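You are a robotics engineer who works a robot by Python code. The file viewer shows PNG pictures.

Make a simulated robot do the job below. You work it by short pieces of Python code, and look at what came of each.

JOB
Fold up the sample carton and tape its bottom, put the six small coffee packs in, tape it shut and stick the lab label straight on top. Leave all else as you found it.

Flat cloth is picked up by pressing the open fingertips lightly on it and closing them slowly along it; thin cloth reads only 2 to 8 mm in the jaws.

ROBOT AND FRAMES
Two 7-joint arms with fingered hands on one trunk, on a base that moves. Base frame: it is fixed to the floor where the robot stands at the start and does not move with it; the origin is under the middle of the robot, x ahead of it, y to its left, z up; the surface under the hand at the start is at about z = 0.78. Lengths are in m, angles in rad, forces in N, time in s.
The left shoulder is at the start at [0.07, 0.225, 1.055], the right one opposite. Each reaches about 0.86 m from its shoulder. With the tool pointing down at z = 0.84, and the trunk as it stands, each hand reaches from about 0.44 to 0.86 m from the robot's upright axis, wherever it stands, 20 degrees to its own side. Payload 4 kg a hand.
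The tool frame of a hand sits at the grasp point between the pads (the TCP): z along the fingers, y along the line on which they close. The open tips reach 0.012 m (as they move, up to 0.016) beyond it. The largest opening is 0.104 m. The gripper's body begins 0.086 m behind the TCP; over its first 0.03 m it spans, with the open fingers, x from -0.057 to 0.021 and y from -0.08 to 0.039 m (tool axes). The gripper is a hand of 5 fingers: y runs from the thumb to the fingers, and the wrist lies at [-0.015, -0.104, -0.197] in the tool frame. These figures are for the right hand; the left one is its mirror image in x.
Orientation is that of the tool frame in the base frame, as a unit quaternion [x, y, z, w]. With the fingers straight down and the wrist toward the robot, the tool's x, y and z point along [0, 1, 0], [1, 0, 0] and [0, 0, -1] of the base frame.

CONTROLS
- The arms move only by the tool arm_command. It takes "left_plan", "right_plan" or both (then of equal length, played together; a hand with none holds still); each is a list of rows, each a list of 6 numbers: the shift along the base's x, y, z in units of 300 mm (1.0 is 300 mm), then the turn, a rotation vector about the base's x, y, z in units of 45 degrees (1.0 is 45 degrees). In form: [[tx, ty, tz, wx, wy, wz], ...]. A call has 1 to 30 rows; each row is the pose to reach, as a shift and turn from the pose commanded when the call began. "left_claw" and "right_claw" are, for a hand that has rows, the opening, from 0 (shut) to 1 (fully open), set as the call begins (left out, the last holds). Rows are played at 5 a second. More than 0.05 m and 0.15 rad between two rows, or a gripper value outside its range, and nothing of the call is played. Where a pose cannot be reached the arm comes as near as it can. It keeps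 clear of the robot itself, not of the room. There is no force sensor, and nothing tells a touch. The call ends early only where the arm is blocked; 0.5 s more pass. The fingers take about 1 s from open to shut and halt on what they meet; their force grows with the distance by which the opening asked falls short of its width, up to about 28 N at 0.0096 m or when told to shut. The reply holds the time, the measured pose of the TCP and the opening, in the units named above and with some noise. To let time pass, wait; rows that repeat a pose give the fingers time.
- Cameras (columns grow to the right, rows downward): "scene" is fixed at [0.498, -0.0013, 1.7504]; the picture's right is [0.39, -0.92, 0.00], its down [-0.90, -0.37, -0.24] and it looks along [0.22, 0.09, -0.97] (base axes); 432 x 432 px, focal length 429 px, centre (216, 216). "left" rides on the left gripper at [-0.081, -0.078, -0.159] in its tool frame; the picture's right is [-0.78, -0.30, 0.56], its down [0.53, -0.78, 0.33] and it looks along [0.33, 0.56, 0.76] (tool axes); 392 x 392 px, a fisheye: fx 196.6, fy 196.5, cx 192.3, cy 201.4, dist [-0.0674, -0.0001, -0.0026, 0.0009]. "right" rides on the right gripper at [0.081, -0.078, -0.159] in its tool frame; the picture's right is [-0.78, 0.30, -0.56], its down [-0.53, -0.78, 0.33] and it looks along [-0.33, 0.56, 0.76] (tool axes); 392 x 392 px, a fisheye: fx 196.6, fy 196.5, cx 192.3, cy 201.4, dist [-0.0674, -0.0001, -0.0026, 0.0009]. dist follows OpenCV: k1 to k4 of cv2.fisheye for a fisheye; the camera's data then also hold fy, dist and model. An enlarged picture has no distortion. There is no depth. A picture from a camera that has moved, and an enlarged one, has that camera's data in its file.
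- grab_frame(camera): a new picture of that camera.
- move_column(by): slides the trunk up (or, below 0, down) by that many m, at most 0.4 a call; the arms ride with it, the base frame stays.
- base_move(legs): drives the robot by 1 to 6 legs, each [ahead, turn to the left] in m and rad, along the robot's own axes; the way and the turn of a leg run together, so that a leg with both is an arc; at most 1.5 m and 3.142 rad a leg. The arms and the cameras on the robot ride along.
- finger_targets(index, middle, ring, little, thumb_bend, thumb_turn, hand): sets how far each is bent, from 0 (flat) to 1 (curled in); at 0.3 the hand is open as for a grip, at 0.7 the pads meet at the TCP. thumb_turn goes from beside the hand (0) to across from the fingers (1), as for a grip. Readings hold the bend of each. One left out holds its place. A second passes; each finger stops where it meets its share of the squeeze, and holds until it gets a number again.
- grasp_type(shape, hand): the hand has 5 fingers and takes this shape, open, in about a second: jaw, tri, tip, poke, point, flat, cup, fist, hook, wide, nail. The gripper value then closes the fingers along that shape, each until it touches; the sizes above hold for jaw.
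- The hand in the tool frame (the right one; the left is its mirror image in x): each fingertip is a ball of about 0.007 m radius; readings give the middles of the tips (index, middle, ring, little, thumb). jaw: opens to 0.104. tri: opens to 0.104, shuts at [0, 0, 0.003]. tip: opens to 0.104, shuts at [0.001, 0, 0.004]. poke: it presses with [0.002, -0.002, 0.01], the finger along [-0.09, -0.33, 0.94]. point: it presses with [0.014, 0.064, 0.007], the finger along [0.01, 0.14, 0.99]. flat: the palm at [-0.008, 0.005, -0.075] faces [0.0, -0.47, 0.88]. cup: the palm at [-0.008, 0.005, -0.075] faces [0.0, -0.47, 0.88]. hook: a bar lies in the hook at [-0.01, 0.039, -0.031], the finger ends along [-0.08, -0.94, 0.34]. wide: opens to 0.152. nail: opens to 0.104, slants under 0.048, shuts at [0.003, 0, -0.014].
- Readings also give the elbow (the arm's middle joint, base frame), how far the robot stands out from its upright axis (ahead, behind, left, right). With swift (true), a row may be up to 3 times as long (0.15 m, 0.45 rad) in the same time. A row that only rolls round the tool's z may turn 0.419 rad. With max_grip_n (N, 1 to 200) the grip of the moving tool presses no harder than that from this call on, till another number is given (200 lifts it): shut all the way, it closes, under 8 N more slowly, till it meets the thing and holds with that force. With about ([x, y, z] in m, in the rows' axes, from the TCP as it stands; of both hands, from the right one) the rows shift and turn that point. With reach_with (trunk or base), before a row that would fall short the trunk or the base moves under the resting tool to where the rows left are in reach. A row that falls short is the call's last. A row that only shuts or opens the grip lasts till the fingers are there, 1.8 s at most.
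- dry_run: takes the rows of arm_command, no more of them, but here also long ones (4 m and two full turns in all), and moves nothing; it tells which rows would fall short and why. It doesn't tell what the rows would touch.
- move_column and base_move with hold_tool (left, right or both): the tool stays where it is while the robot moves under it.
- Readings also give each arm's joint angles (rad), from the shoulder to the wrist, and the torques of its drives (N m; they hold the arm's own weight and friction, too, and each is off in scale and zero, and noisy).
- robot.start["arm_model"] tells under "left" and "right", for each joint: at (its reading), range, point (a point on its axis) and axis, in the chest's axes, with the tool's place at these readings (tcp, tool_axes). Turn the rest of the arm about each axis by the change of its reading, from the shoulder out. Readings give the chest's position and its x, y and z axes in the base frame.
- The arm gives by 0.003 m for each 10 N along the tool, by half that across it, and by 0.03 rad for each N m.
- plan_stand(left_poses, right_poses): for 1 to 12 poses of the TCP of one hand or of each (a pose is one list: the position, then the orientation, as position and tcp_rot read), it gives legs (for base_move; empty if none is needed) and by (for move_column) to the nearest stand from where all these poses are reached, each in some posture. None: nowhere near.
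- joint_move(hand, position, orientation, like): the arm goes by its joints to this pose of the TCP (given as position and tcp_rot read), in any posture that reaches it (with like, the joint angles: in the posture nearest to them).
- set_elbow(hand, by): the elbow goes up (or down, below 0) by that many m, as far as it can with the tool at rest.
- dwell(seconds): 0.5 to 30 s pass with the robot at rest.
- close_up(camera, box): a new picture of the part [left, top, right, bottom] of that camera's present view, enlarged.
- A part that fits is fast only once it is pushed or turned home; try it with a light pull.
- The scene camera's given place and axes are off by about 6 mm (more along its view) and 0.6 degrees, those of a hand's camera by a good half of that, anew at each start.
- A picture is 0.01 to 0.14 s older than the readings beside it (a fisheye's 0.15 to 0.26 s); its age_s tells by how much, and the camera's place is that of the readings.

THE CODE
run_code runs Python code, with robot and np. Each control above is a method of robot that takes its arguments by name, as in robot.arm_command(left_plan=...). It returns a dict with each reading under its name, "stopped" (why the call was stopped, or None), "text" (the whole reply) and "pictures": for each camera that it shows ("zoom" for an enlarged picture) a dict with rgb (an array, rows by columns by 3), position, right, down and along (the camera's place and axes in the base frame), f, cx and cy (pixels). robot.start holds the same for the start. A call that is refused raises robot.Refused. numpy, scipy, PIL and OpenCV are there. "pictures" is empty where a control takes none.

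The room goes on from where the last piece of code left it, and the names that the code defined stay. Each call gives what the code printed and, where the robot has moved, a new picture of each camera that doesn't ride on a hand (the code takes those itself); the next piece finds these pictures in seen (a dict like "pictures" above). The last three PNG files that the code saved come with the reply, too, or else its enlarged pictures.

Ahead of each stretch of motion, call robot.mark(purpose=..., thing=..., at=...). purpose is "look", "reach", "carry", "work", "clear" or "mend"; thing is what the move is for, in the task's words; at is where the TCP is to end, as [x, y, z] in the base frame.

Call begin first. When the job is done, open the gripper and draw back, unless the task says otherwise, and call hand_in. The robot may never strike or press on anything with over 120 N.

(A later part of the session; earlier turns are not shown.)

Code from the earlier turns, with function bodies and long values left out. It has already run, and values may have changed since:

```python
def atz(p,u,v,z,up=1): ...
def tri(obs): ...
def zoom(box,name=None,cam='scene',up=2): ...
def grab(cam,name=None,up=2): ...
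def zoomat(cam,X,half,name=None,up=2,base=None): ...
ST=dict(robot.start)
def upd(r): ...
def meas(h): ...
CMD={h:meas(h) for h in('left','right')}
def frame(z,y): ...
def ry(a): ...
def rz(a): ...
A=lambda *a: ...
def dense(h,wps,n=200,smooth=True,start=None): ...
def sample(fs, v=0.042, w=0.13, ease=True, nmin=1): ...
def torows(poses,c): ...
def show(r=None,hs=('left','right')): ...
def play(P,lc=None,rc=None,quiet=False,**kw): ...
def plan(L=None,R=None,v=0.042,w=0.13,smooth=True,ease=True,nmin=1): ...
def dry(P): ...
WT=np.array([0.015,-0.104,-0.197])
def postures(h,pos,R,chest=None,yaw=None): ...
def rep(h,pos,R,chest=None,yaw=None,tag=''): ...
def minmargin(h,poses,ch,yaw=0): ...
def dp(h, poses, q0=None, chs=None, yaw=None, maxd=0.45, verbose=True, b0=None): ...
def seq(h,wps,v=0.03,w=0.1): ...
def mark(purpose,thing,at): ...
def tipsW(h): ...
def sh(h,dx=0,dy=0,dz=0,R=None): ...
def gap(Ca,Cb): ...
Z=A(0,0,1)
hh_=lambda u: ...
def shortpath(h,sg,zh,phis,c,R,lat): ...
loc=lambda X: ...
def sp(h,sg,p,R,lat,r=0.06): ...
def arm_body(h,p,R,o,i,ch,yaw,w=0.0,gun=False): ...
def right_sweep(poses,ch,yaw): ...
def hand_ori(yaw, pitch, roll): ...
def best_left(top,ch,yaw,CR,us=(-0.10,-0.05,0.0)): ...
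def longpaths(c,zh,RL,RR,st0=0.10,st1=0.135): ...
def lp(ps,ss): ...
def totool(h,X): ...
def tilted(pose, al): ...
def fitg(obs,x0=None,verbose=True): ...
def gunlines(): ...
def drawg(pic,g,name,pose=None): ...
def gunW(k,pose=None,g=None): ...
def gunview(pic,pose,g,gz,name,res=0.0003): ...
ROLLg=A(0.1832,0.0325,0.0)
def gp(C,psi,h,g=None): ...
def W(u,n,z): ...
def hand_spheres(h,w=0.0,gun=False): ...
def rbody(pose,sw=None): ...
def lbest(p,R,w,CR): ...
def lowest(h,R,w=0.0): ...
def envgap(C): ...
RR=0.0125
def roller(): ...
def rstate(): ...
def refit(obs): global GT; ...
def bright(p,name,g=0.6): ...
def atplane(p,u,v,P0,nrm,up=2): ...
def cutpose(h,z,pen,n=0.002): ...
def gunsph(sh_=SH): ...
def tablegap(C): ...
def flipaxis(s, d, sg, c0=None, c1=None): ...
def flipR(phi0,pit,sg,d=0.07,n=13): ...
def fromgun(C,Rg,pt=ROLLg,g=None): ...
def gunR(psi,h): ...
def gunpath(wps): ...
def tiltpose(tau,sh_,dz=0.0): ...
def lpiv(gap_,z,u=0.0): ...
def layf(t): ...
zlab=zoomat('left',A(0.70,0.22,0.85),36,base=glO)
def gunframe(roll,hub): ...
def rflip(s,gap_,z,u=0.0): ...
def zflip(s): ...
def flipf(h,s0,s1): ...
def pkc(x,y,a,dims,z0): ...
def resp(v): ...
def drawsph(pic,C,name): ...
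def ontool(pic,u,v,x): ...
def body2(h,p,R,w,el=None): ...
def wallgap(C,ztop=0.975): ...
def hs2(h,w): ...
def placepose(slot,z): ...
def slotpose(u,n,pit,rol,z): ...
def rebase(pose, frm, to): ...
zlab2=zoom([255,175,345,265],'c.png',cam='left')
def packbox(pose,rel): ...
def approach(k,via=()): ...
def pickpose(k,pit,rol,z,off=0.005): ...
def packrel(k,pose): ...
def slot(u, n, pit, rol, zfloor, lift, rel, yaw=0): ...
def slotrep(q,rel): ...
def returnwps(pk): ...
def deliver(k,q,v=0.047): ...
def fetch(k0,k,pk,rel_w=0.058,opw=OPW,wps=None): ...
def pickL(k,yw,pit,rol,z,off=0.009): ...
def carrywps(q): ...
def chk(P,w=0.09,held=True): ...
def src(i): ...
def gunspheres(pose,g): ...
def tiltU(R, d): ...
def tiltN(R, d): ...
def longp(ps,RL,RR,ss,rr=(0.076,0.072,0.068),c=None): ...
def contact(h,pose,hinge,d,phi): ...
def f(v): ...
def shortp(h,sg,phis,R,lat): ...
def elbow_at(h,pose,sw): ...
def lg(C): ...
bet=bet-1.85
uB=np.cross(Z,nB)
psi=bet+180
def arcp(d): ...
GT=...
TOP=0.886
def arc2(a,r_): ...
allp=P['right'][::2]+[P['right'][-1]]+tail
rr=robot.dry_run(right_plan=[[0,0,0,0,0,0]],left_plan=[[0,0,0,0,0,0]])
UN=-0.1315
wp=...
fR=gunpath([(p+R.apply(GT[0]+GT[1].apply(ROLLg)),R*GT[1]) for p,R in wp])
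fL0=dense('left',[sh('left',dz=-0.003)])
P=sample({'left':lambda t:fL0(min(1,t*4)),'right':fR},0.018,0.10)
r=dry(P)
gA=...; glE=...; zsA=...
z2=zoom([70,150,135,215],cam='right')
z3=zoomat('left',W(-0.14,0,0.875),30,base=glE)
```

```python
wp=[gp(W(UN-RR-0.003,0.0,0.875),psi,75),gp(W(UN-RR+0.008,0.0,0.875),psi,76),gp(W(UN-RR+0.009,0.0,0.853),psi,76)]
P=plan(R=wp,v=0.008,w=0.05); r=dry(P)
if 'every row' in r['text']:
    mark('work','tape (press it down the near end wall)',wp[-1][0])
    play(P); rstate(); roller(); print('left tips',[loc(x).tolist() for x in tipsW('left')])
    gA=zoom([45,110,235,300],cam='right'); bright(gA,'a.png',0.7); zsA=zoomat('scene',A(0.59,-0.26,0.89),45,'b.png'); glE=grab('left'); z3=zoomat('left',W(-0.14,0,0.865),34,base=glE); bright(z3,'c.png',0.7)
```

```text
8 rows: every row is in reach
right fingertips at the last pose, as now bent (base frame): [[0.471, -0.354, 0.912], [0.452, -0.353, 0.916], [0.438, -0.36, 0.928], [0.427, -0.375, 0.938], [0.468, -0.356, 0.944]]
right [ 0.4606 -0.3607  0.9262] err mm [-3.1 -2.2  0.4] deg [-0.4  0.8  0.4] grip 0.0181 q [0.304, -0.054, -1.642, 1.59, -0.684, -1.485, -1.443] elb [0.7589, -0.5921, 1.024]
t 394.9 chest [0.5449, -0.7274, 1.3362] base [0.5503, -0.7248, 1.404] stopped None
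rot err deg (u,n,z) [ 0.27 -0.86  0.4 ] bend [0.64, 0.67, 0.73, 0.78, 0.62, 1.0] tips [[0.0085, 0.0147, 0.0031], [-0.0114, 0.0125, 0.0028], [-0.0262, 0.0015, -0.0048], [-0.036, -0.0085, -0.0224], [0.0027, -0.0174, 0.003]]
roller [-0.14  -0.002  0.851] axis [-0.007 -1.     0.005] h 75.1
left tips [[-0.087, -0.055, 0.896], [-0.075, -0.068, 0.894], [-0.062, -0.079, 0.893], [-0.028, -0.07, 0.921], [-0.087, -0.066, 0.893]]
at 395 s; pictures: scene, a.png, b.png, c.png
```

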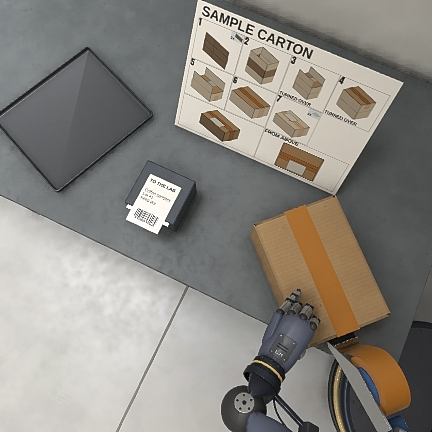

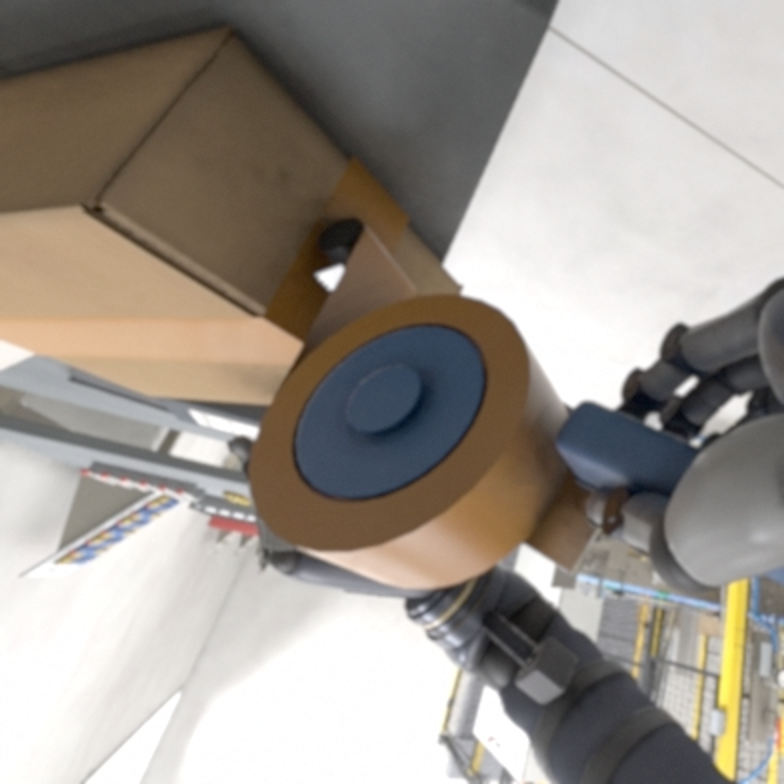

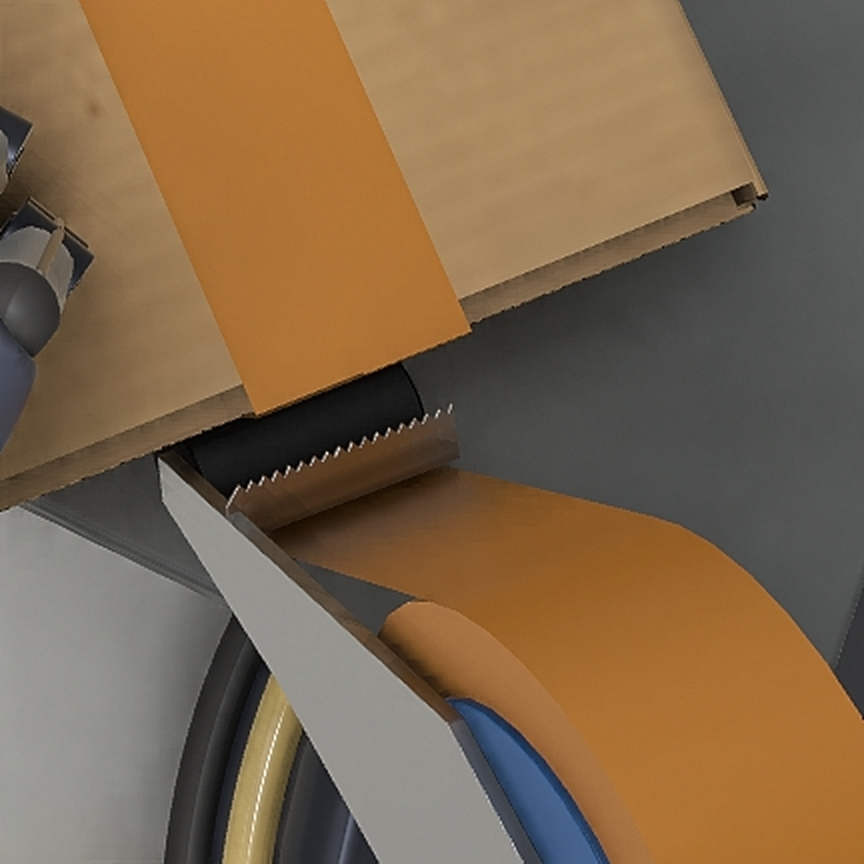

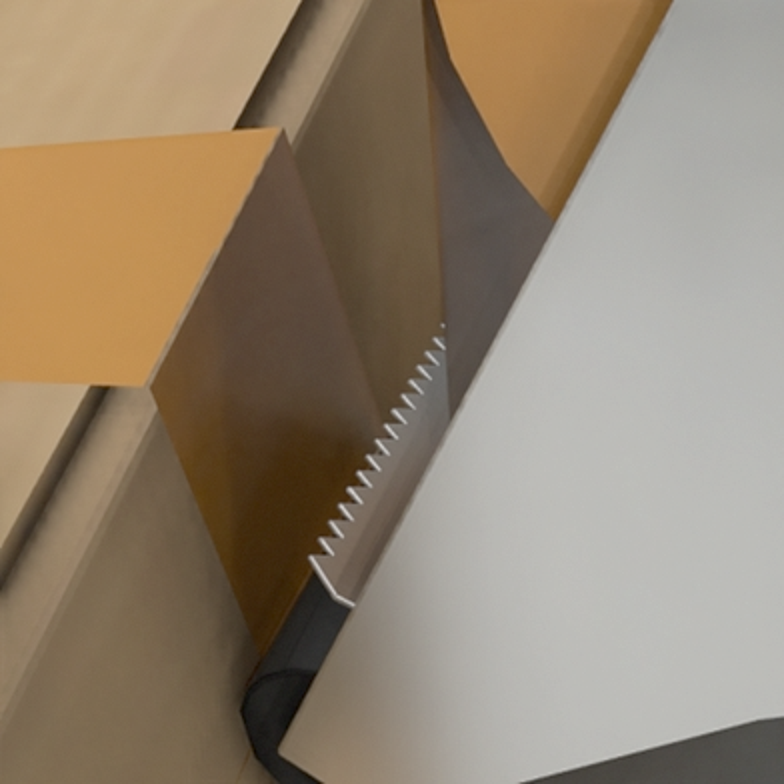

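```python
refit([(gA,340,236,'roll'),(gA,384,399,'hub'),(gA,574,425,'hn'),(gA,572,572,'pc'),(zsA,452,406,'bt'),(zsA,228,502,'btb'),(z3,311,558,'btb'),(z3,443,326,'bt')])
drawg(gA,GT,'a.png'); drawg(z3,GT,'b.png')
print('wall',loc(atz(zsA,750,209,0.883,2)),loc(atz(zsA,5,506,0.883,2)))
```

```text
gun in tool: origin [ 0.0096 -0.0016 -0.0032] euler YZX [-45.6  14.7  -4.2] res [1.6, 1.1, 0.7, 0.7, 0.9, 3.8, 1.1, 2.5]
tips in gun frame [[0.0077, 0.0145, 0.0063], [-0.0065, 0.0149, 0.0204], [-0.0245, 0.0079, 0.0251], [-0.0459, 0.0035, 0.0195], [-0.0044, -0.0158, 0.0082]]
roller [-0.145 -0.007  0.833] axis [ 0.031 -0.993  0.118] h 70.0
wall [-0.131  0.087  0.883] [-0.131 -0.079  0.883]
at 395 s; pictures: a.png, b.png
```

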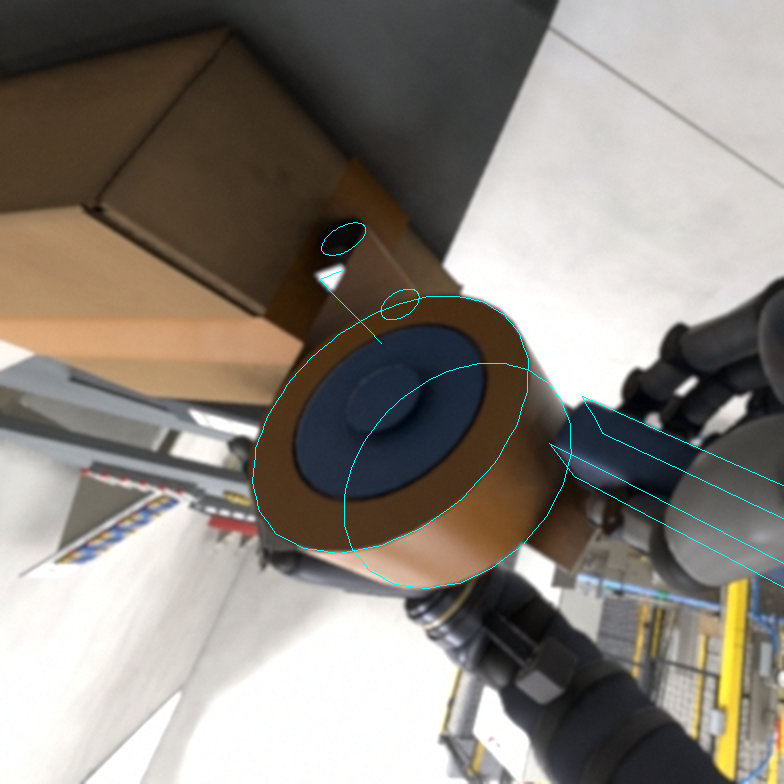

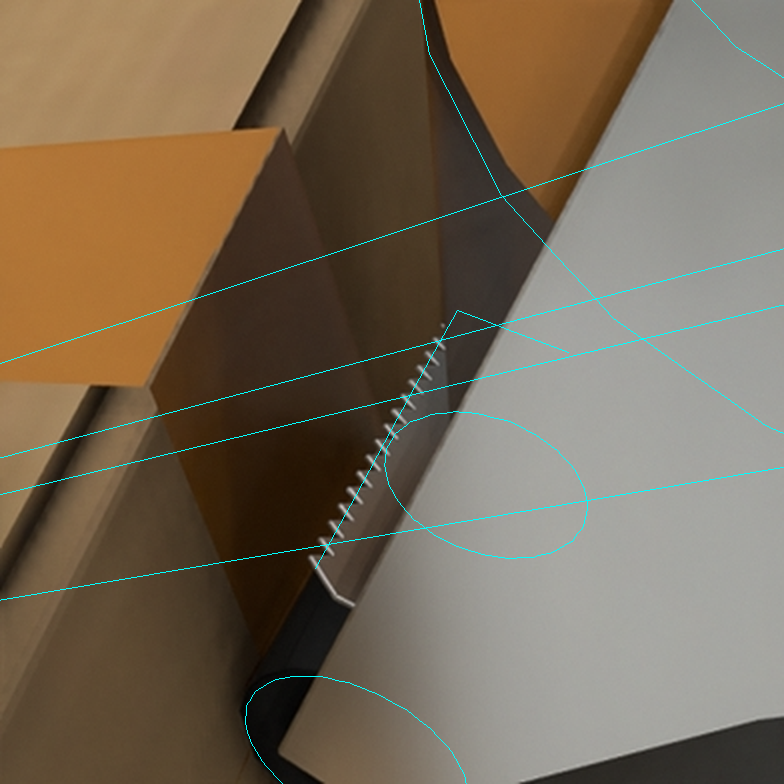

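```python
ps2=psi
wp=[cutpose(71,0.829,0.005,-0.003),cutpose(55,0.828,0.002,-0.001),cutpose(40,0.828,0.001,0.0),cutpose(27,0.829,0.005,0.0)]
fR=gunpath([(p+R.apply(GT[0]+GT[1].apply(ROLLg)),R*GT[1]) for p,R in wp]); P=sample({'right':fR},0.02,0.09); r=dry(P)
CLn=body2('left',*meas('left'),0.0,el=ST['left_elbow'])
print([round(float(gap(np.vstack([gunspheres(q,GT),body2('right',*q,0.02)]),CLn)),3) for q in P['right']])
if 'every row' in r['text']:
    mark('work','tape (cut it with the blade)',wp[-1][0])
    play(P); rstate(); roller()
    gA=zoom([45,110,235,300],cam='right'); bright(gA,'a.png',0.7); zsA=zoomat('scene',A(0.59,-0.26,0.95),60,'b.png'); glE=grab('left'); z3=zoomat('left',W(-0.14,0,0.855),36,base=glE); bright(z3,'c.png',0.7)
```

```text
12 rows: every row is in reach
right fingertips at the last pose, as now bent (base frame): [[0.539, -0.293, 0.993], [0.525, -0.287, 1.006], [0.519, -0.285, 1.025], [0.52, -0.292, 1.046], [0.553, -0.277, 1.018]]
[0.064, 0.065, 0.065, 0.065, 0.061, 0.054, 0.047, 0.041, 0.035, 0.029, 0.025, 0.023]
right [ 0.536  -0.292   1.0111] err mm [-4.  -4.7  1.6] deg [-0.4  1.   0.3] grip 0.0177 q [0.426, 0.148, -0.965, 2.046, 0.408, -1.492, -1.778] elb [0.8386, -0.5554, 1.0426]
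t 397.8 chest [0.5451, -0.7291, 1.3357] base [0.5502, -0.7249, 1.404] stopped None
rot err deg (u,n,z) [ 0.41 -1.04  0.27] bend [0.64, 0.67, 0.73, 0.78, 0.62, 1.0] tips [[0.0085, 0.0147, 0.0031], [-0.0114, 0.0125, 0.0028], [-0.0262, 0.0015, -0.0048], [-0.036, -0.0085, -0.0224], [0.0027, -0.0174, 0.003]]
roller [-0.153 -0.001  0.83 ] axis [-0.005 -1.     0.007] h 26.0
at 398 s; pictures: scene, a.png, b.png, c.png
```

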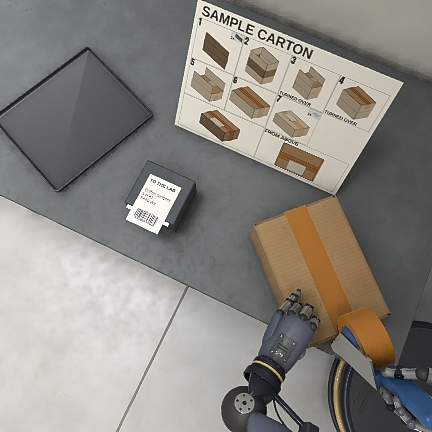

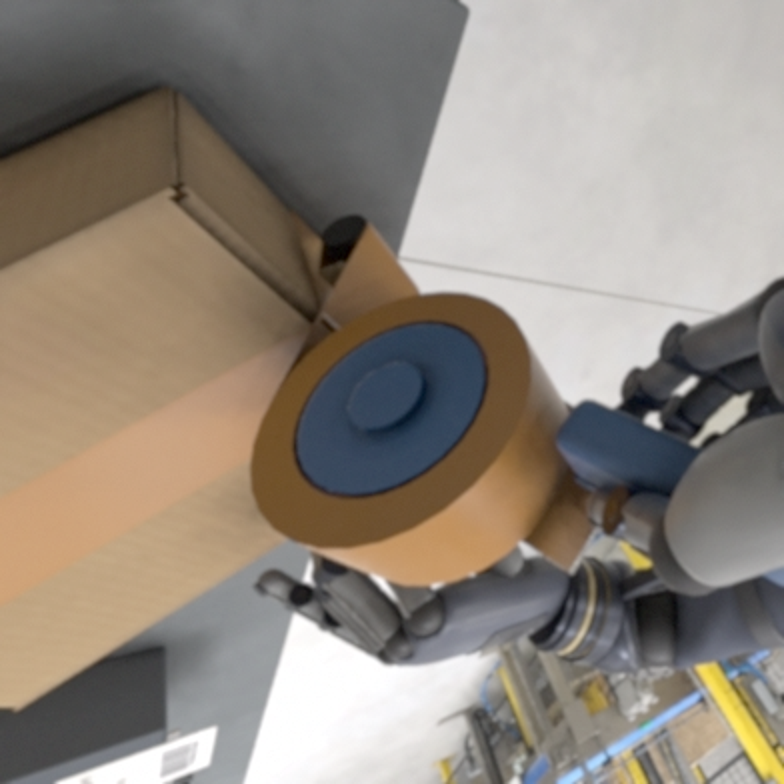

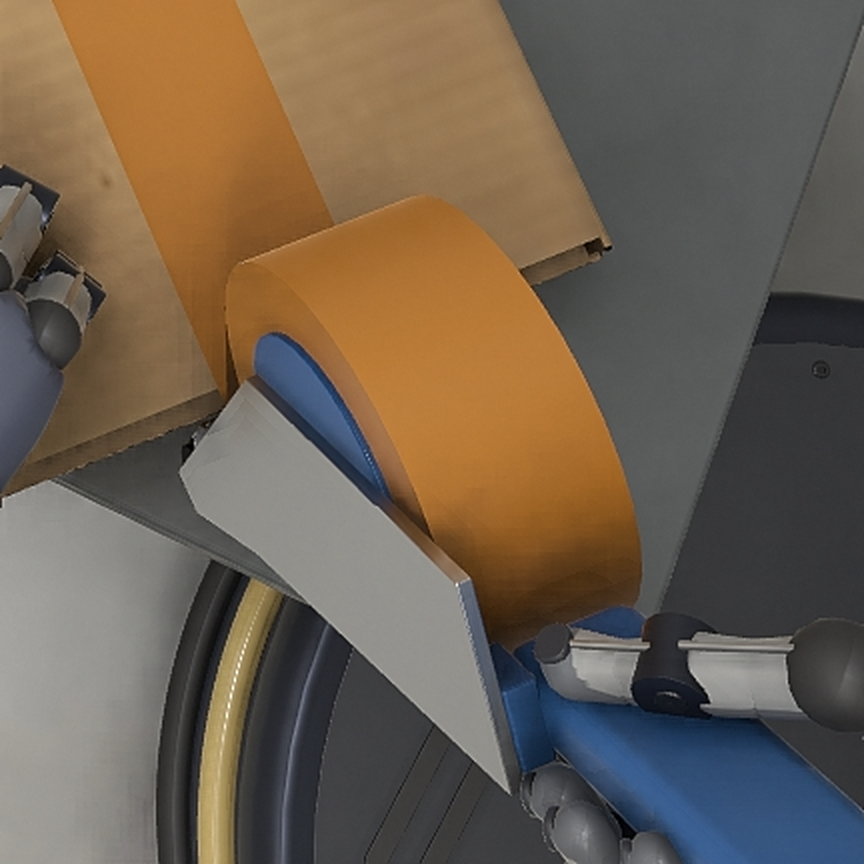

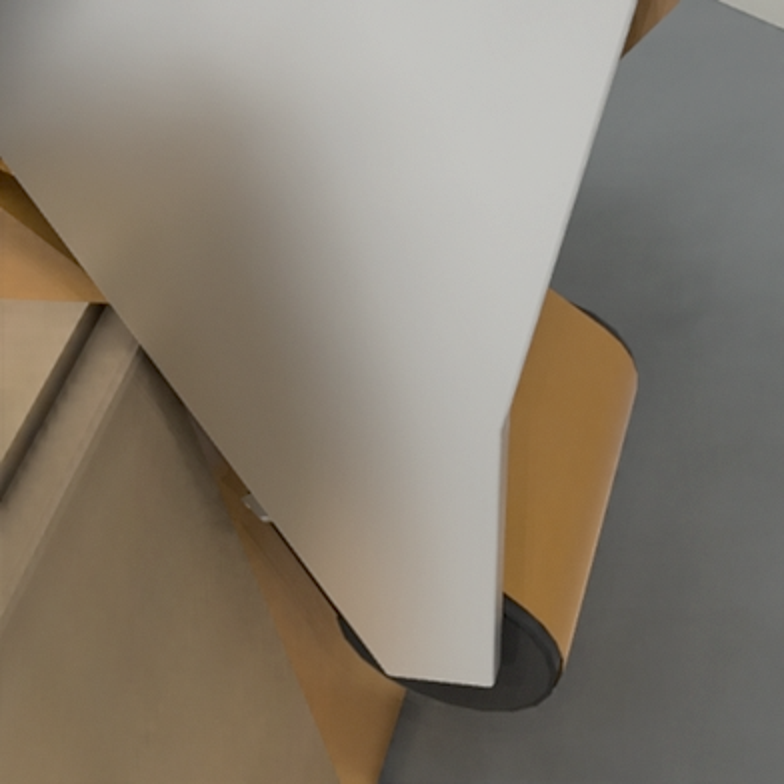

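```python
z2=zoom([100,150,150,200],cam='right'); bright(z2,'a.png',0.6)
refit([(gA,343,232,'roll'),(gA,385,396,'hub'),(gA,574,425,'hn'),(gA,571,570,'pc'),(zsA,463,582,'pc'),(zsA,512,796,'pc2'),(z3,244,500,'btb')])
z4=zoomat('left',W(-0.135,-0.02,0.84),14,base=glE); bright(z4,'b.png',0.7)
```

```text
gun in tool: origin [ 0.0071 -0.0027 -0.0035] euler YZX [-44.5  15.   -3.8] res [0.4, 0.8, 1.3, 0.5, 0.6, 0.8, 0.4]
tips in gun frame [[0.0099, 0.0151, 0.0047], [-0.0046, 0.0158, 0.0185], [-0.0227, 0.0089, 0.023], [-0.044, 0.0046, 0.017], [-0.0024, -0.0151, 0.0067]]
roller [-0.155  0.001  0.831] axis [ 0.015 -1.    -0.005] h 25.6
at 398 s; pictures: a.png, b.png
```

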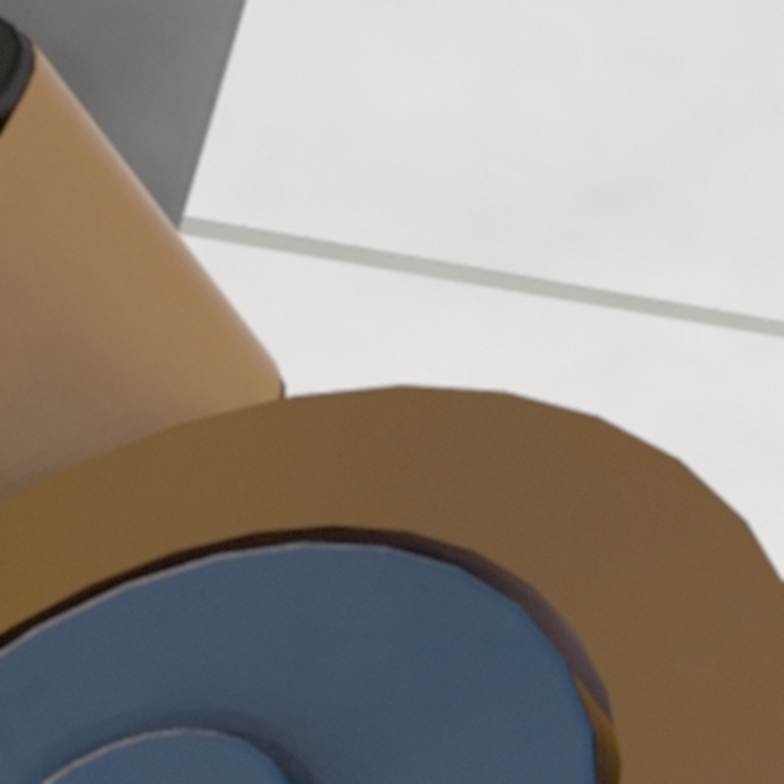

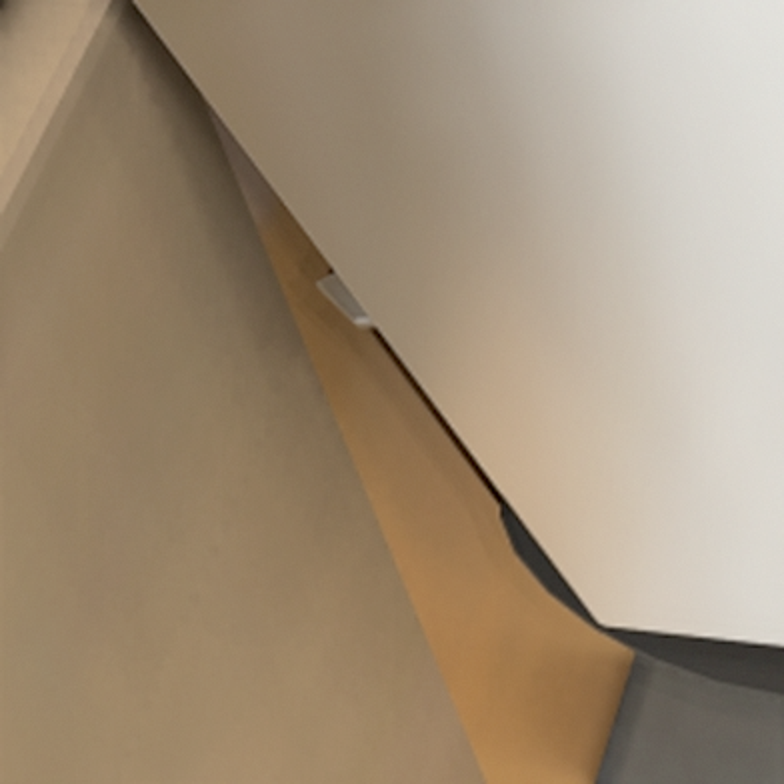

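```python
gr=grab('right'); z2=zoomat('right',gunW(A(0.175,0.018,-0.025),meas('right')),22,base=gr); bright(z2,'a.png',0.55)
```

```text
at 398 s; pictures: a.png
```

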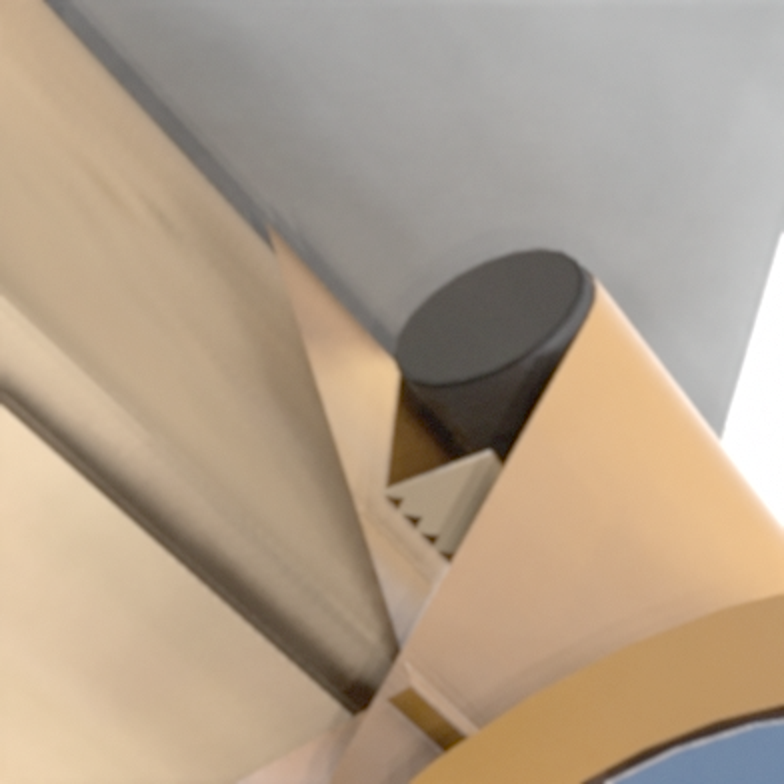

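```python
zL=zoomat('scene',A(0.70,0.22,0.85),42,'a.png'); bright(zlab,'b.png',0.8); bright(zlab2,'c.png',0.8)
print(zlab['position'],zlab2['position'])
```

```text
[ 0.4653 -0.0301  1.1578] [0.721  0.295  1.2653]
at 398 s; pictures: a.png, b.png, c.png
```

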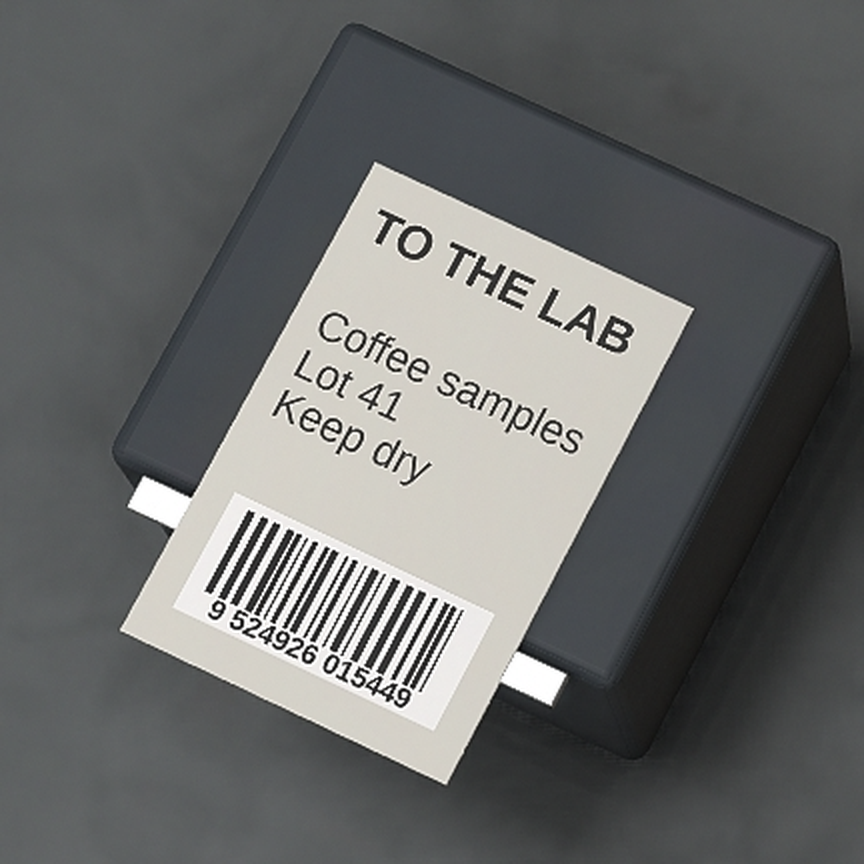

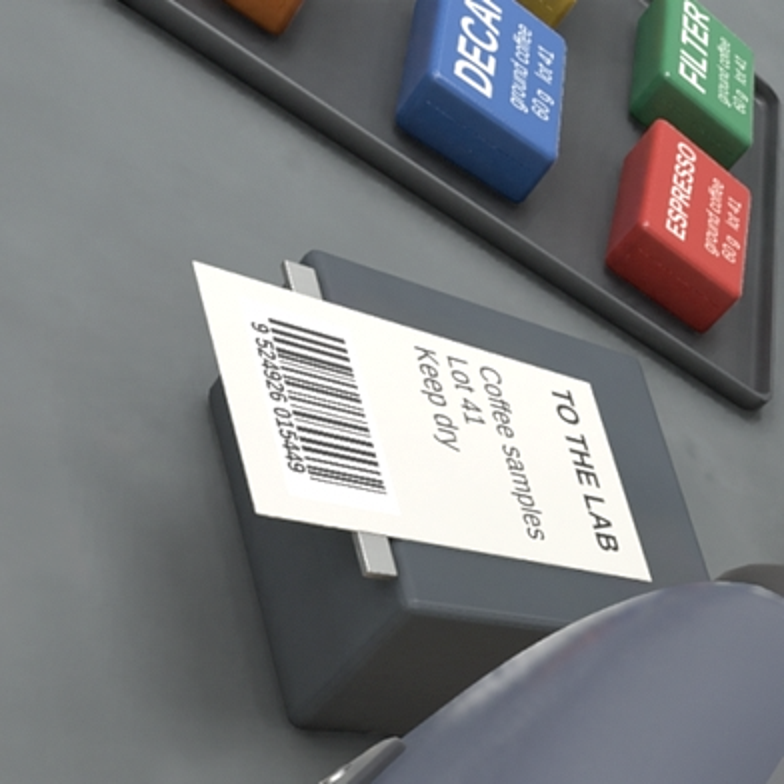

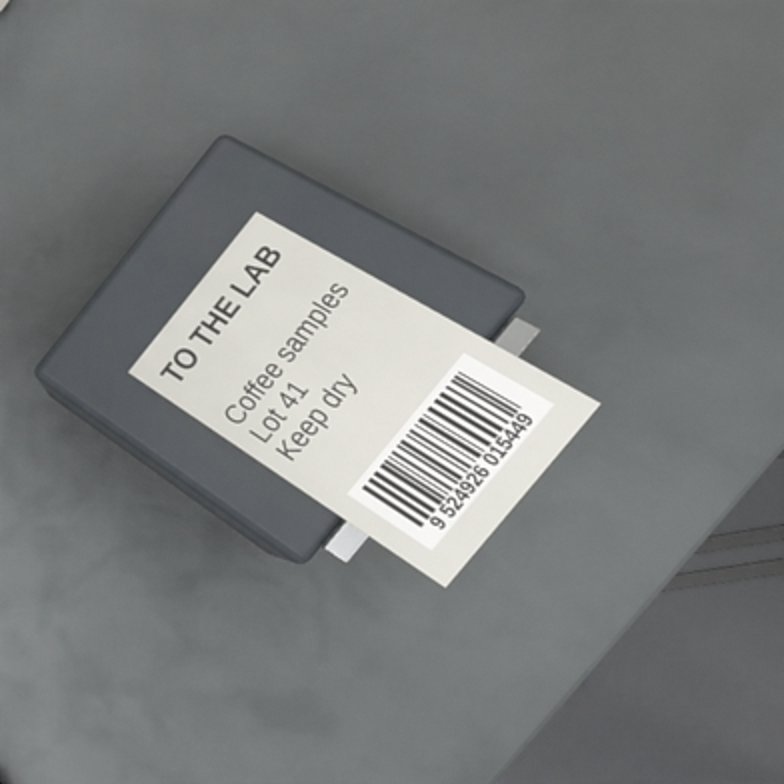

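```python
LC={}
for nm,o_ in (('NL',[(zL,120,630,2),(zlab,193,262,2),(zlab2,446,588,2)]),('NR',[(zL,447,785,2),(zlab,255,512,2),(zlab2,601,403,2)]),('FR',[(zL,694,309,2),(zlab,652,582,2),(zlab2,256,212,2)]),('FL',[(zL,375,162,2),(zlab,589,382,2),(zlab2,129,372,2)]),
   ('barL',[(zL,128,506,2),(zlab,284,261,2),(zlab2,345,562,2)]),('barR',[(zL,553,706,2),(zlab,364,572,2),(zlab2,541,329,2)]),('barR2',[(zL,567,676,2),(zlab,397,574,2),(zlab2,516,316,2)]),('dispNR',[(zL,606,682,2),(zlab,408,603,2),(zlab2,519,296,2)]),('dispNL',[(zL,118,452,2),(zlab,311,256,2),(zlab2,301,553,2)])):
    X,e=tri(o_); LC[nm]=X; print(nm,X.round(4),e)
print(np.linalg.norm(LC['NL']-LC['NR']),np.linalg.norm(LC['FR']-LC['NR']),np.linalg.norm(LC['FL']-LC['NL']),np.degrees(np.arctan2(*(LC['FR']+LC['FL']-LC['NR']-LC['NL'])[[1,0]])))
z5=zoomat('scene',LC['NR']+A(0.02,0.0,0),14,'a.png'); z6=zoomat('scene',A(0.955,-0.05,0.88),40,'b.png')
```

```text
NL [0.6335 0.2605 0.8553] [0.0008, 0.0006, 0.0003]
NR [0.6303 0.1842 0.8553] [0.0008, 0.0009, 0.0002]
FR [0.7448 0.1795 0.8547] [0.0004, 0.0005, 0.0003]
FL [0.7477 0.2557 0.8556] [0.0006, 0.0008, 0.0004]
barL [0.6586 0.2713 0.8538] [0.0007, 0.0007, 0.0001]
barR [0.6541 0.1713 0.8537] [0.0011, 0.0012, 0.0005]
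barR2 [0.6616 0.1712 0.8546] [0.0004, 0.0007, 0.0003]
dispNR [0.6639 0.1639 0.852 ] [0.0006, 0.0009, 0.0003]
dispNL [0.6689 0.2781 0.8518] [0.0009, 0.0015, 0.0016]
0.07635633714747404 0.11458891503558237 0.11429375554798353 -2.377702456123736
at 398 s; pictures: a.png, b.png
```

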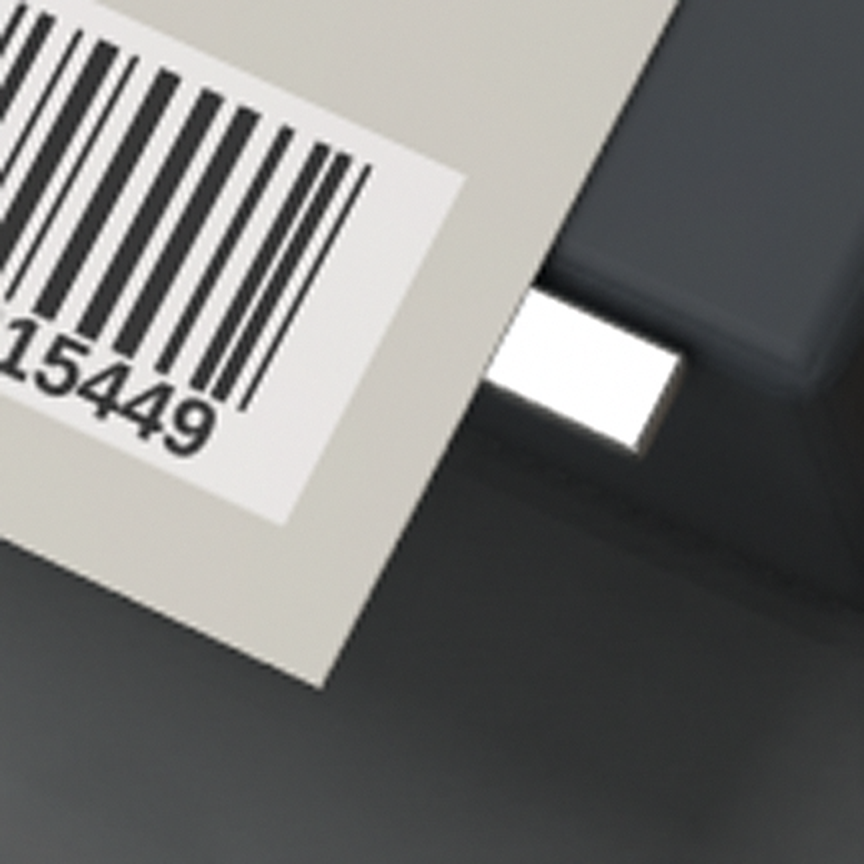

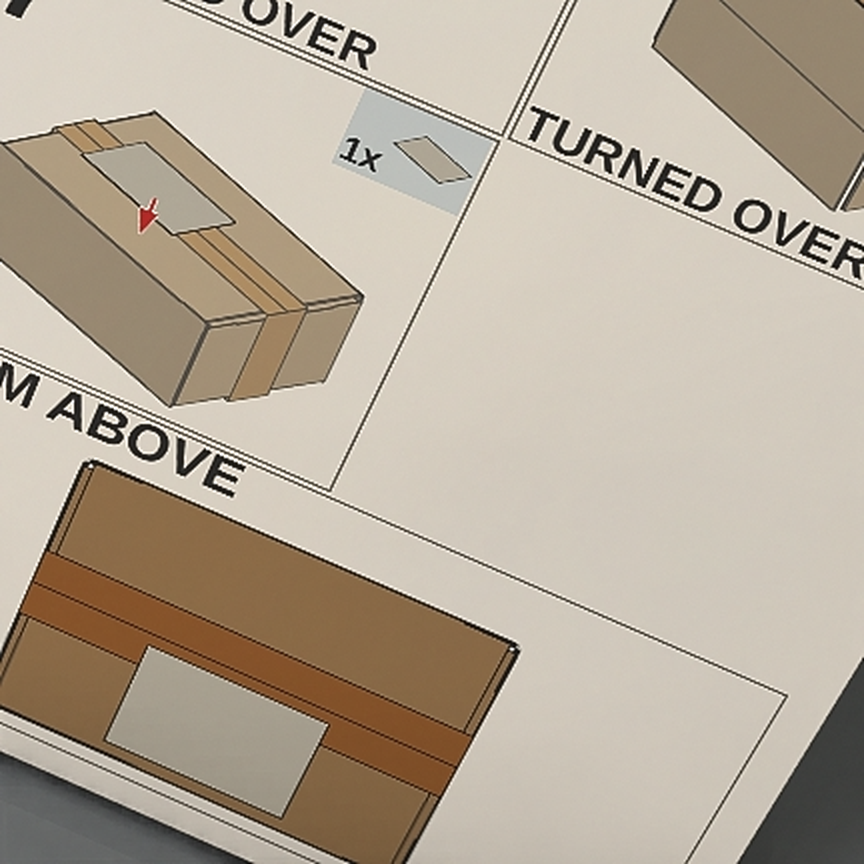

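```python
LY=-2.38; LN=(LC['NL']+LC['NR'])/2; LN[2]=0.8551; LLEN=0.1144; LWID=0.0764
uyaw=bet+90
def relh(gam): g=np.radians(gam); return frame(A(np.cos(g),np.sin(g),0),A(0,0,-1))
def labhand(Ln,RL_,gam,lat=0.0,ins=0.011):
    # Ln: middle of the label's near edge, RL_: label frame (x toward the far end, z up)
    R=RL_*relh(gam); return Ln+RL_.apply([ins,lat,0])-R.apply([0,0,0.004]),R
def labplace(th,n,u0=0.0,dz=0.0):
    RL_=rz(uyaw)*ry(th); far=W(u0+LLEN/2,n,TOP+dz); return far-RL_.apply([LLEN,0,0]),RL_
print(labplace(20,-0.045)[0],loc(labplace(20,-0.045)[0]))
res=[]
for h,gams,xs,ys,hds,pins in(('right',(0,20,40),(0.12,0.18,0.24),(-0.25,-0.15,-0.05,0.05),(-15,0,15,30),(-60,-30)),('left',(0,-20),(0.12,0.18,0.24),(-0.45,-0.35,-0.25),(25,40,55),(90,120))):
  oth='left' if h=='right' else 'right'
  for gam in gams:
    pk_=labhand(LN,rz(LY),gam); pre=(pk_[0]-pk_[1].apply([0,0,0.06]),pk_[1]); pl_=labhand(*labplace(20,-0.045),gam); out_=(pl_[0]-uB*0.05,pl_[1])
    for x in xs:
      for y in ys:
        for hd in hds:
          for zc in(1.2,1.337):
            c=A(x,y,zc); yw=np.radians(hd)
            wd=min(np.hypot(*((p+R.apply(WT*(A(-1,1,1) if h=='right' else 1)))[:2]-c[:2])) for p,R in(pre,pl_,out_))
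            if wd<0.29: continue
            m=minmargin(h,[pre,pk_,pl_,out_],c,yw)
            if m.max()<0.1: continue
            mp=[minmargin(oth,[(W(0.045,-0.045,0.895),hand_ori(py,0,0)),(W(-0.045,-0.045,0.895),hand_ori(py,0,0))],c,yw)[0] for py in pins]
            res.append((round(float(min(m.max(),max(mp))),2),h,gam,x,y,hd,zc,np.round(m,2).tolist(),np.round(mp,2).tolist(),round(float(wd),2)))
res.sort(key=lambda r:-r[0])
for h in('right','left'):
    for r_ in [r for r in res if r[1]==h][:10]: print(r_)
```

```text
[ 0.625  -0.1571  0.9251] [-0.05  -0.045  0.925]
(0.36, 'right', 40, 0.12, 0.05, 0, 1.2, [0.53, -0.12], [0.36, 0.29], 0.31)
(0.34, 'right', 20, 0.12, 0.05, 0, 1.2, [0.34, 0.13], [0.36, 0.29], 0.29)
(0.32, 'right', 40, 0.18, -0.15, 30, 1.337, [0.34, 0.27], [0.27, 0.32], 0.33)
(0.31, 'right', 40, 0.12, -0.05, 15, 1.2, [0.51, 0.07], [0.31, 0.27], 0.33)
(0.29, 'right', 40, 0.12, 0.05, 0, 1.337, [0.43, -0.02], [0.29, 0.24], 0.31)
(0.29, 'right', 40, 0.24, -0.15, 30, 1.337, [0.29, 0.25], [0.43, 0.42], 0.29)
(0.27, 'right', 20, 0.12, -0.05, 15, 1.2, [0.27, 0.19], [0.31, 0.27], 0.34)
(0.26, 'right', 40, 0.12, 0.05, -15, 1.2, [0.26, -0.13], [0.73, 0.63], 0.31)
(0.25, 'right', 20, 0.12, 0.05, 0, 1.337, [0.25, 0.22], [0.29, 0.24], 0.29)
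(0.24, 'right', 40, 0.12, -0.05, 15, 1.337, [0.39, 0.18], [0.24, 0.23], 0.33)
(0.55, 'left', -20, 0.12, -0.35, 25, 1.2, [0.55, 0.52], [0.76, 0.6], 0.35)
(0.48, 'left', 0, 0.18, -0.45, 25, 1.2, [0.49, 0.49], [0.48, 0.3], 0.35)
(0.48, 'left', -20, 0.18, -0.35, 25, 1.337, [0.48, 0.26], [0.72, 0.58], 0.29)
(0.44, 'left', 0, 0.24, -0.45, 40, 1.2, [0.44, 0.44], [0.57, 0.76], 0.3)
(0.42, 'left', 0, 0.18, -0.45, 40, 1.2, [0.42, 0.42], [0.71, 0.82], 0.35)
(0.42, 'left', 0, 0.24, -0.45, 25, 1.337, [0.45, 0.33], [0.42, 0.25], 0.3)
(0.4, 'left', -20, 0.18, -0.35, 25, 1.2, [0.4, 0.4], [0.67, 0.71], 0.29)
(0.39, 'left', 0, 0.12, -0.45, 25, 1.2, [0.57, 0.57], [0.39, -1.0], 0.4)
(0.39, 'left', -20, 0.18, -0.35, 40, 1.2, [0.39, 0.36], [0.44, 0.64], 0.29)
(0.38, 'left', 0, 0.18, -0.35, 25, 1.337, [0.38, 0.36], [0.72, 0.58], 0.32)
at 398 s; pictures: none, as the robot has not moved
```

```python
res=[]
for gam in(0,-10,-20):
    pk_=labhand(LN,rz(LY),gam); pre=(pk_[0]-pk_[1].apply([0,0,0.06]),pk_[1]); pl_=labhand(*labplace(20,-0.045),gam); out_=(pl_[0]-uB*0.05,pl_[1])
    for x in(0.13,0.16,0.19,0.22):
      for y in(-0.46,-0.42,-0.38,-0.34):
        for hd in(20,28,36):
            c=A(x,y,1.337); yw=np.radians(hd)
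            wd=min(np.hypot(*((p+R.apply(WT))[:2]-c[:2])) for p,R in(pre,pl_,out_))
            if wd<0.31: continue
            m=minmargin('left',[pre,pk_,pl_,out_],c,yw)
            if m.max()<0.1: continue
            Dm=max(postures('left',*q,c,yw)[1] for q in(pk_,pl_))
            pins=[[(W(0.05,-0.045,0.895),hand_ori(py,0,0)),(W(-0.045,-0.045,0.895),hand_ori(py,0,0))] for py in(90,110)]
            mp=[minmargin('right',p_,c,yw)[0] for p_ in pins]; Dr=postures('right',*pins[1][0],c,yw)[1]
            if Dm<0.615: res.append((round(float(min(m[0],max(mp))),2),gam,x,y,hd,np.round(m,2).tolist(),np.round(mp,2).tolist(),round(float(wd),2),round(Dm,3),round(Dr,3)))
res.sort(key=lambda r:-r[0])
for r_ in res[:10]: print(r_)
_,gam,x,y,hd=res[0][:5]; c=A(x,y,1.337); yw=np.radians(hd)
rep('left',*labhand(LN,rz(LY),gam),c,yw); rep('left',*labhand(*labplace(20,-0.045),gam),c,yw)
```

```text
(0.5, -10, 0.13, -0.34, 20, [0.5, 0.39], [0.51, 0.31], 0.35, np.float64(0.612), np.float64(0.637))
(0.5, -10, 0.16, -0.34, 20, [0.5, 0.38], [0.57, 0.45], 0.32, np.float64(0.596), np.float64(0.615))
(0.46, 0, 0.19, -0.38, 20, [0.46, 0.43], [0.47, 0.36], 0.32, np.float64(0.584), np.float64(0.618))
(0.42, 0, 0.16, -0.38, 20, [0.49, 0.46], [0.42, 0.22], 0.34, np.float64(0.598), np.float64(0.638))
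(0.41, 0, 0.13, -0.34, 20, [0.41, 0.38], [0.51, 0.31], 0.37, np.float64(0.591), np.float64(0.637))
(0.41, 0, 0.16, -0.34, 20, [0.41, 0.39], [0.57, 0.45], 0.34, np.float64(0.575), np.float64(0.615))
(0.41, 0, 0.19, -0.38, 28, [0.41, 0.37], [0.7, 0.62], 0.32, np.float64(0.602), np.float64(0.588))
(0.33, 0, 0.13, -0.38, 20, [0.48, 0.44], [0.33, -1.0], 0.37, np.float64(0.614), np.float64(0.66))
(0.33, 0, 0.16, -0.34, 28, [0.33, 0.28], [0.8, 0.72], 0.34, np.float64(0.595), np.float64(0.585))
(0.31, 0, 0.19, -0.42, 20, [0.48, 0.39], [0.31, -1.0], 0.33, np.float64(0.61), np.float64(0.644))
 l D0.61  | q6- sw -40..152(176) best 12 m0.70 [ 0.5  0.3  0.2  0.7  1.1 -0.9  1.7] | q6+ sw -40..152(196) best 12 m0.70 [ 0.5  0.3  0.2  0.7 -2.   0.9 -1.4]
 l D0.48  | q6- sw 4..136(136) best 80 m0.57 [ 1.1  0.2 -1.8  1.6  0.5 -1.4 -1.2] | q6+ sw 4..136(80) best 104 m0.42 [ 1.3  0.1 -2.1  1.6 -2.4  1.3  2.2]
at 398 s; pictures: none, as the robot has not moved
```

```python
LST=A(0.18,-0.37,np.radians(24)); cL=A(LST[0],LST[1],1.337); gam=-5
B0=np.array(ST['robot x, y, heading'])
pk_=labhand(LN,rz(LY),gam); pre=(pk_[0]-pk_[1].apply([0,0,0.07])+Z*0.01,pk_[1]); pl_=labhand(*labplace(20,-0.045),gam)
TLl=(A(0.52,0.10,1.0),rz(10)*relh(0))   # travel pose in the label stand's frame
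print('radius',np.hypot(*(TLl[0][:2]-LST[:2])))
TLb=rebase(TLl,LST,B0); print(TLb[0],TLb[1].as_matrix().round(2))
def wristaxis(R): return R.apply(-WT/np.linalg.norm(WT))
print(WT)
p0,R0=CMD['left']
for sgn in(1,-1):
    yawm=np.degrees(np.arctan2(TLb[1].as_matrix()[1,2],TLb[1].as_matrix()[0,2]))
    mid=rz(yawm-25)*frame(A(1,0,-0.25),A(0,sgn,0))
    pa=seq('left',[(p0,R0),(p0+A(-0.03,0.0,0.06),R0),((p0+TLb[0])/2+Z*0.06,mid),TLb],v=0.04,w=0.15)
    pa=[rebase(q,B0,LST) for q in pa]
    pb=seq('left',[TLl,pre,pk_,(pk_[0]+A(-0.03,0,0.06),pk_[1]),(A(0.61,0.0,0.98),rz(22)*ry(8)*relh(gam)),(pl_[0]+Z*0.04,pl_[1]),pl_,(pl_[0]-uB*0.05,pl_[1])],v=0.04,w=0.15)
    print('roll sign',sgn,len(pa),len(pb),'thumb side',mid.apply([-1,0,0]).round(2))
    b,o_=dp('left',pa+pb,q0=ST['left_joint angles'],chs=cL,yaw=LST[2],verbose=False,maxd=0.5); print('margin',b)
    if o_:
        for k in range(0,len(o_),3): print('  ',k,round(o_[k][0]),o_[k][1].round(2))
```

```text
radius 0.5800862004909271
[ 0.3465 -0.1818  1.    ] [[ 0.92  0.    0.4 ]
 [-0.4   0.    0.92]
 [ 0.   -1.    0.  ]]
[ 0.015 -0.104 -0.197]
roll sign 1 29 22 thumb side [0.18 0.16 0.97]
margin -9.0
   0 172 [ 1.29  0.08 -3.    0.59 -2.06 -1.32 -2.18]
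   3 168 [ 1.54  0.25 -2.95  1.03 -2.01 -1.27 -2.27]
   6 168 [ 1.57  0.37 -2.97  1.27 -1.68 -1.29 -2.31]
   9 156 [ 1.54  0.55 -2.81  1.51 -1.45 -1.22 -2.38]
   12 144 [ 1.46  0.67 -2.66  1.73 -1.13 -1.25 -2.49]
   15 128 [ 1.34  0.74 -2.46  1.91 -0.79 -1.36 -2.58]
   18 112 [ 1.19  0.84 -2.2   2.01 -0.58 -1.38 -2.5 ]
   21 100 [ 0.93  1.   -1.83  2.07 -0.5  -1.18 -2.32]
   24 100 [ 0.85  1.12 -1.69  2.12 -0.36 -0.99 -2.03]
   27 100 [ 0.62  1.25 -1.38  2.13 -0.19 -0.72 -1.79]
   30 104 [ 0.48  1.29 -1.23  1.98 -0.18 -0.45 -1.7 ]
   33 104 [ 0.46  1.1  -1.15  1.39 -0.26  0.11 -1.77]
   36 104 [ 0.79  0.79 -1.47  0.86 -0.12  0.36 -1.87]
   39 112 [ 1.12  1.08 -1.84  1.55  0.02 -0.14 -1.71]
   42 100 [ 1.11  0.98 -1.8   1.94  0.13 -0.77 -1.66]
   45 88 [ 1.13  0.6  -1.82  2.01  0.26 -1.33 -1.41]
   48 76 [ 1.05  0.21 -1.71  1.74  0.46 -1.59 -1.23]
roll sign -1 24 22 thumb side [-0.18 -0.16 -0.97]
margin 0.11486010797173929
   0 36 [ 0.77  0.19 -0.58  0.59  1.76 -1.41 -1.62]
   3 36 [ 0.62  0.38 -0.45  1.1   1.72 -1.44 -1.49]
   6 36 [ 0.46  0.47 -0.33  1.38  1.71 -1.37 -1.8 ]
   9 36 [ 0.31  0.51 -0.21  1.53  1.74 -1.31 -2.23]
   12 36 [ 0.18  0.51 -0.1   1.55  1.84 -1.3  -2.76]
   15 48 [ 0.1   0.68 -0.16  1.75  1.67 -1.09 -2.89]
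   18 60 [-0.    0.86 -0.23  1.96  1.33 -0.86 -2.84]
   21 76 [-0.05  1.06 -0.42  2.1   0.7  -0.62 -2.51]
   24 88 [ 0.05  1.18 -0.69  2.12  0.06 -0.62 -2.06]
   27 104 [ 0.39  1.19 -1.1   1.62 -0.12 -0.09 -1.87]
   30 104 [ 0.71  0.87 -1.39  0.95 -0.15  0.36 -1.89]
   33 112 [ 1.    1.05 -1.71  1.33 -0.01  0.11 -1.8 ]
   36 104 [ 1.11  1.04 -1.8   1.84  0.12 -0.57 -1.72]
   39 92 [ 1.13  0.75 -1.82  2.03  0.19 -1.17 -1.49]
   42 80 [ 1.1   0.3  -1.76  1.86  0.42 -1.55 -1.27]
   45 72 [ 0.96  0.15 -1.77  1.75  0.38 -1.64 -1.14]
at 398 s; pictures: none, as the robot has not moved
```

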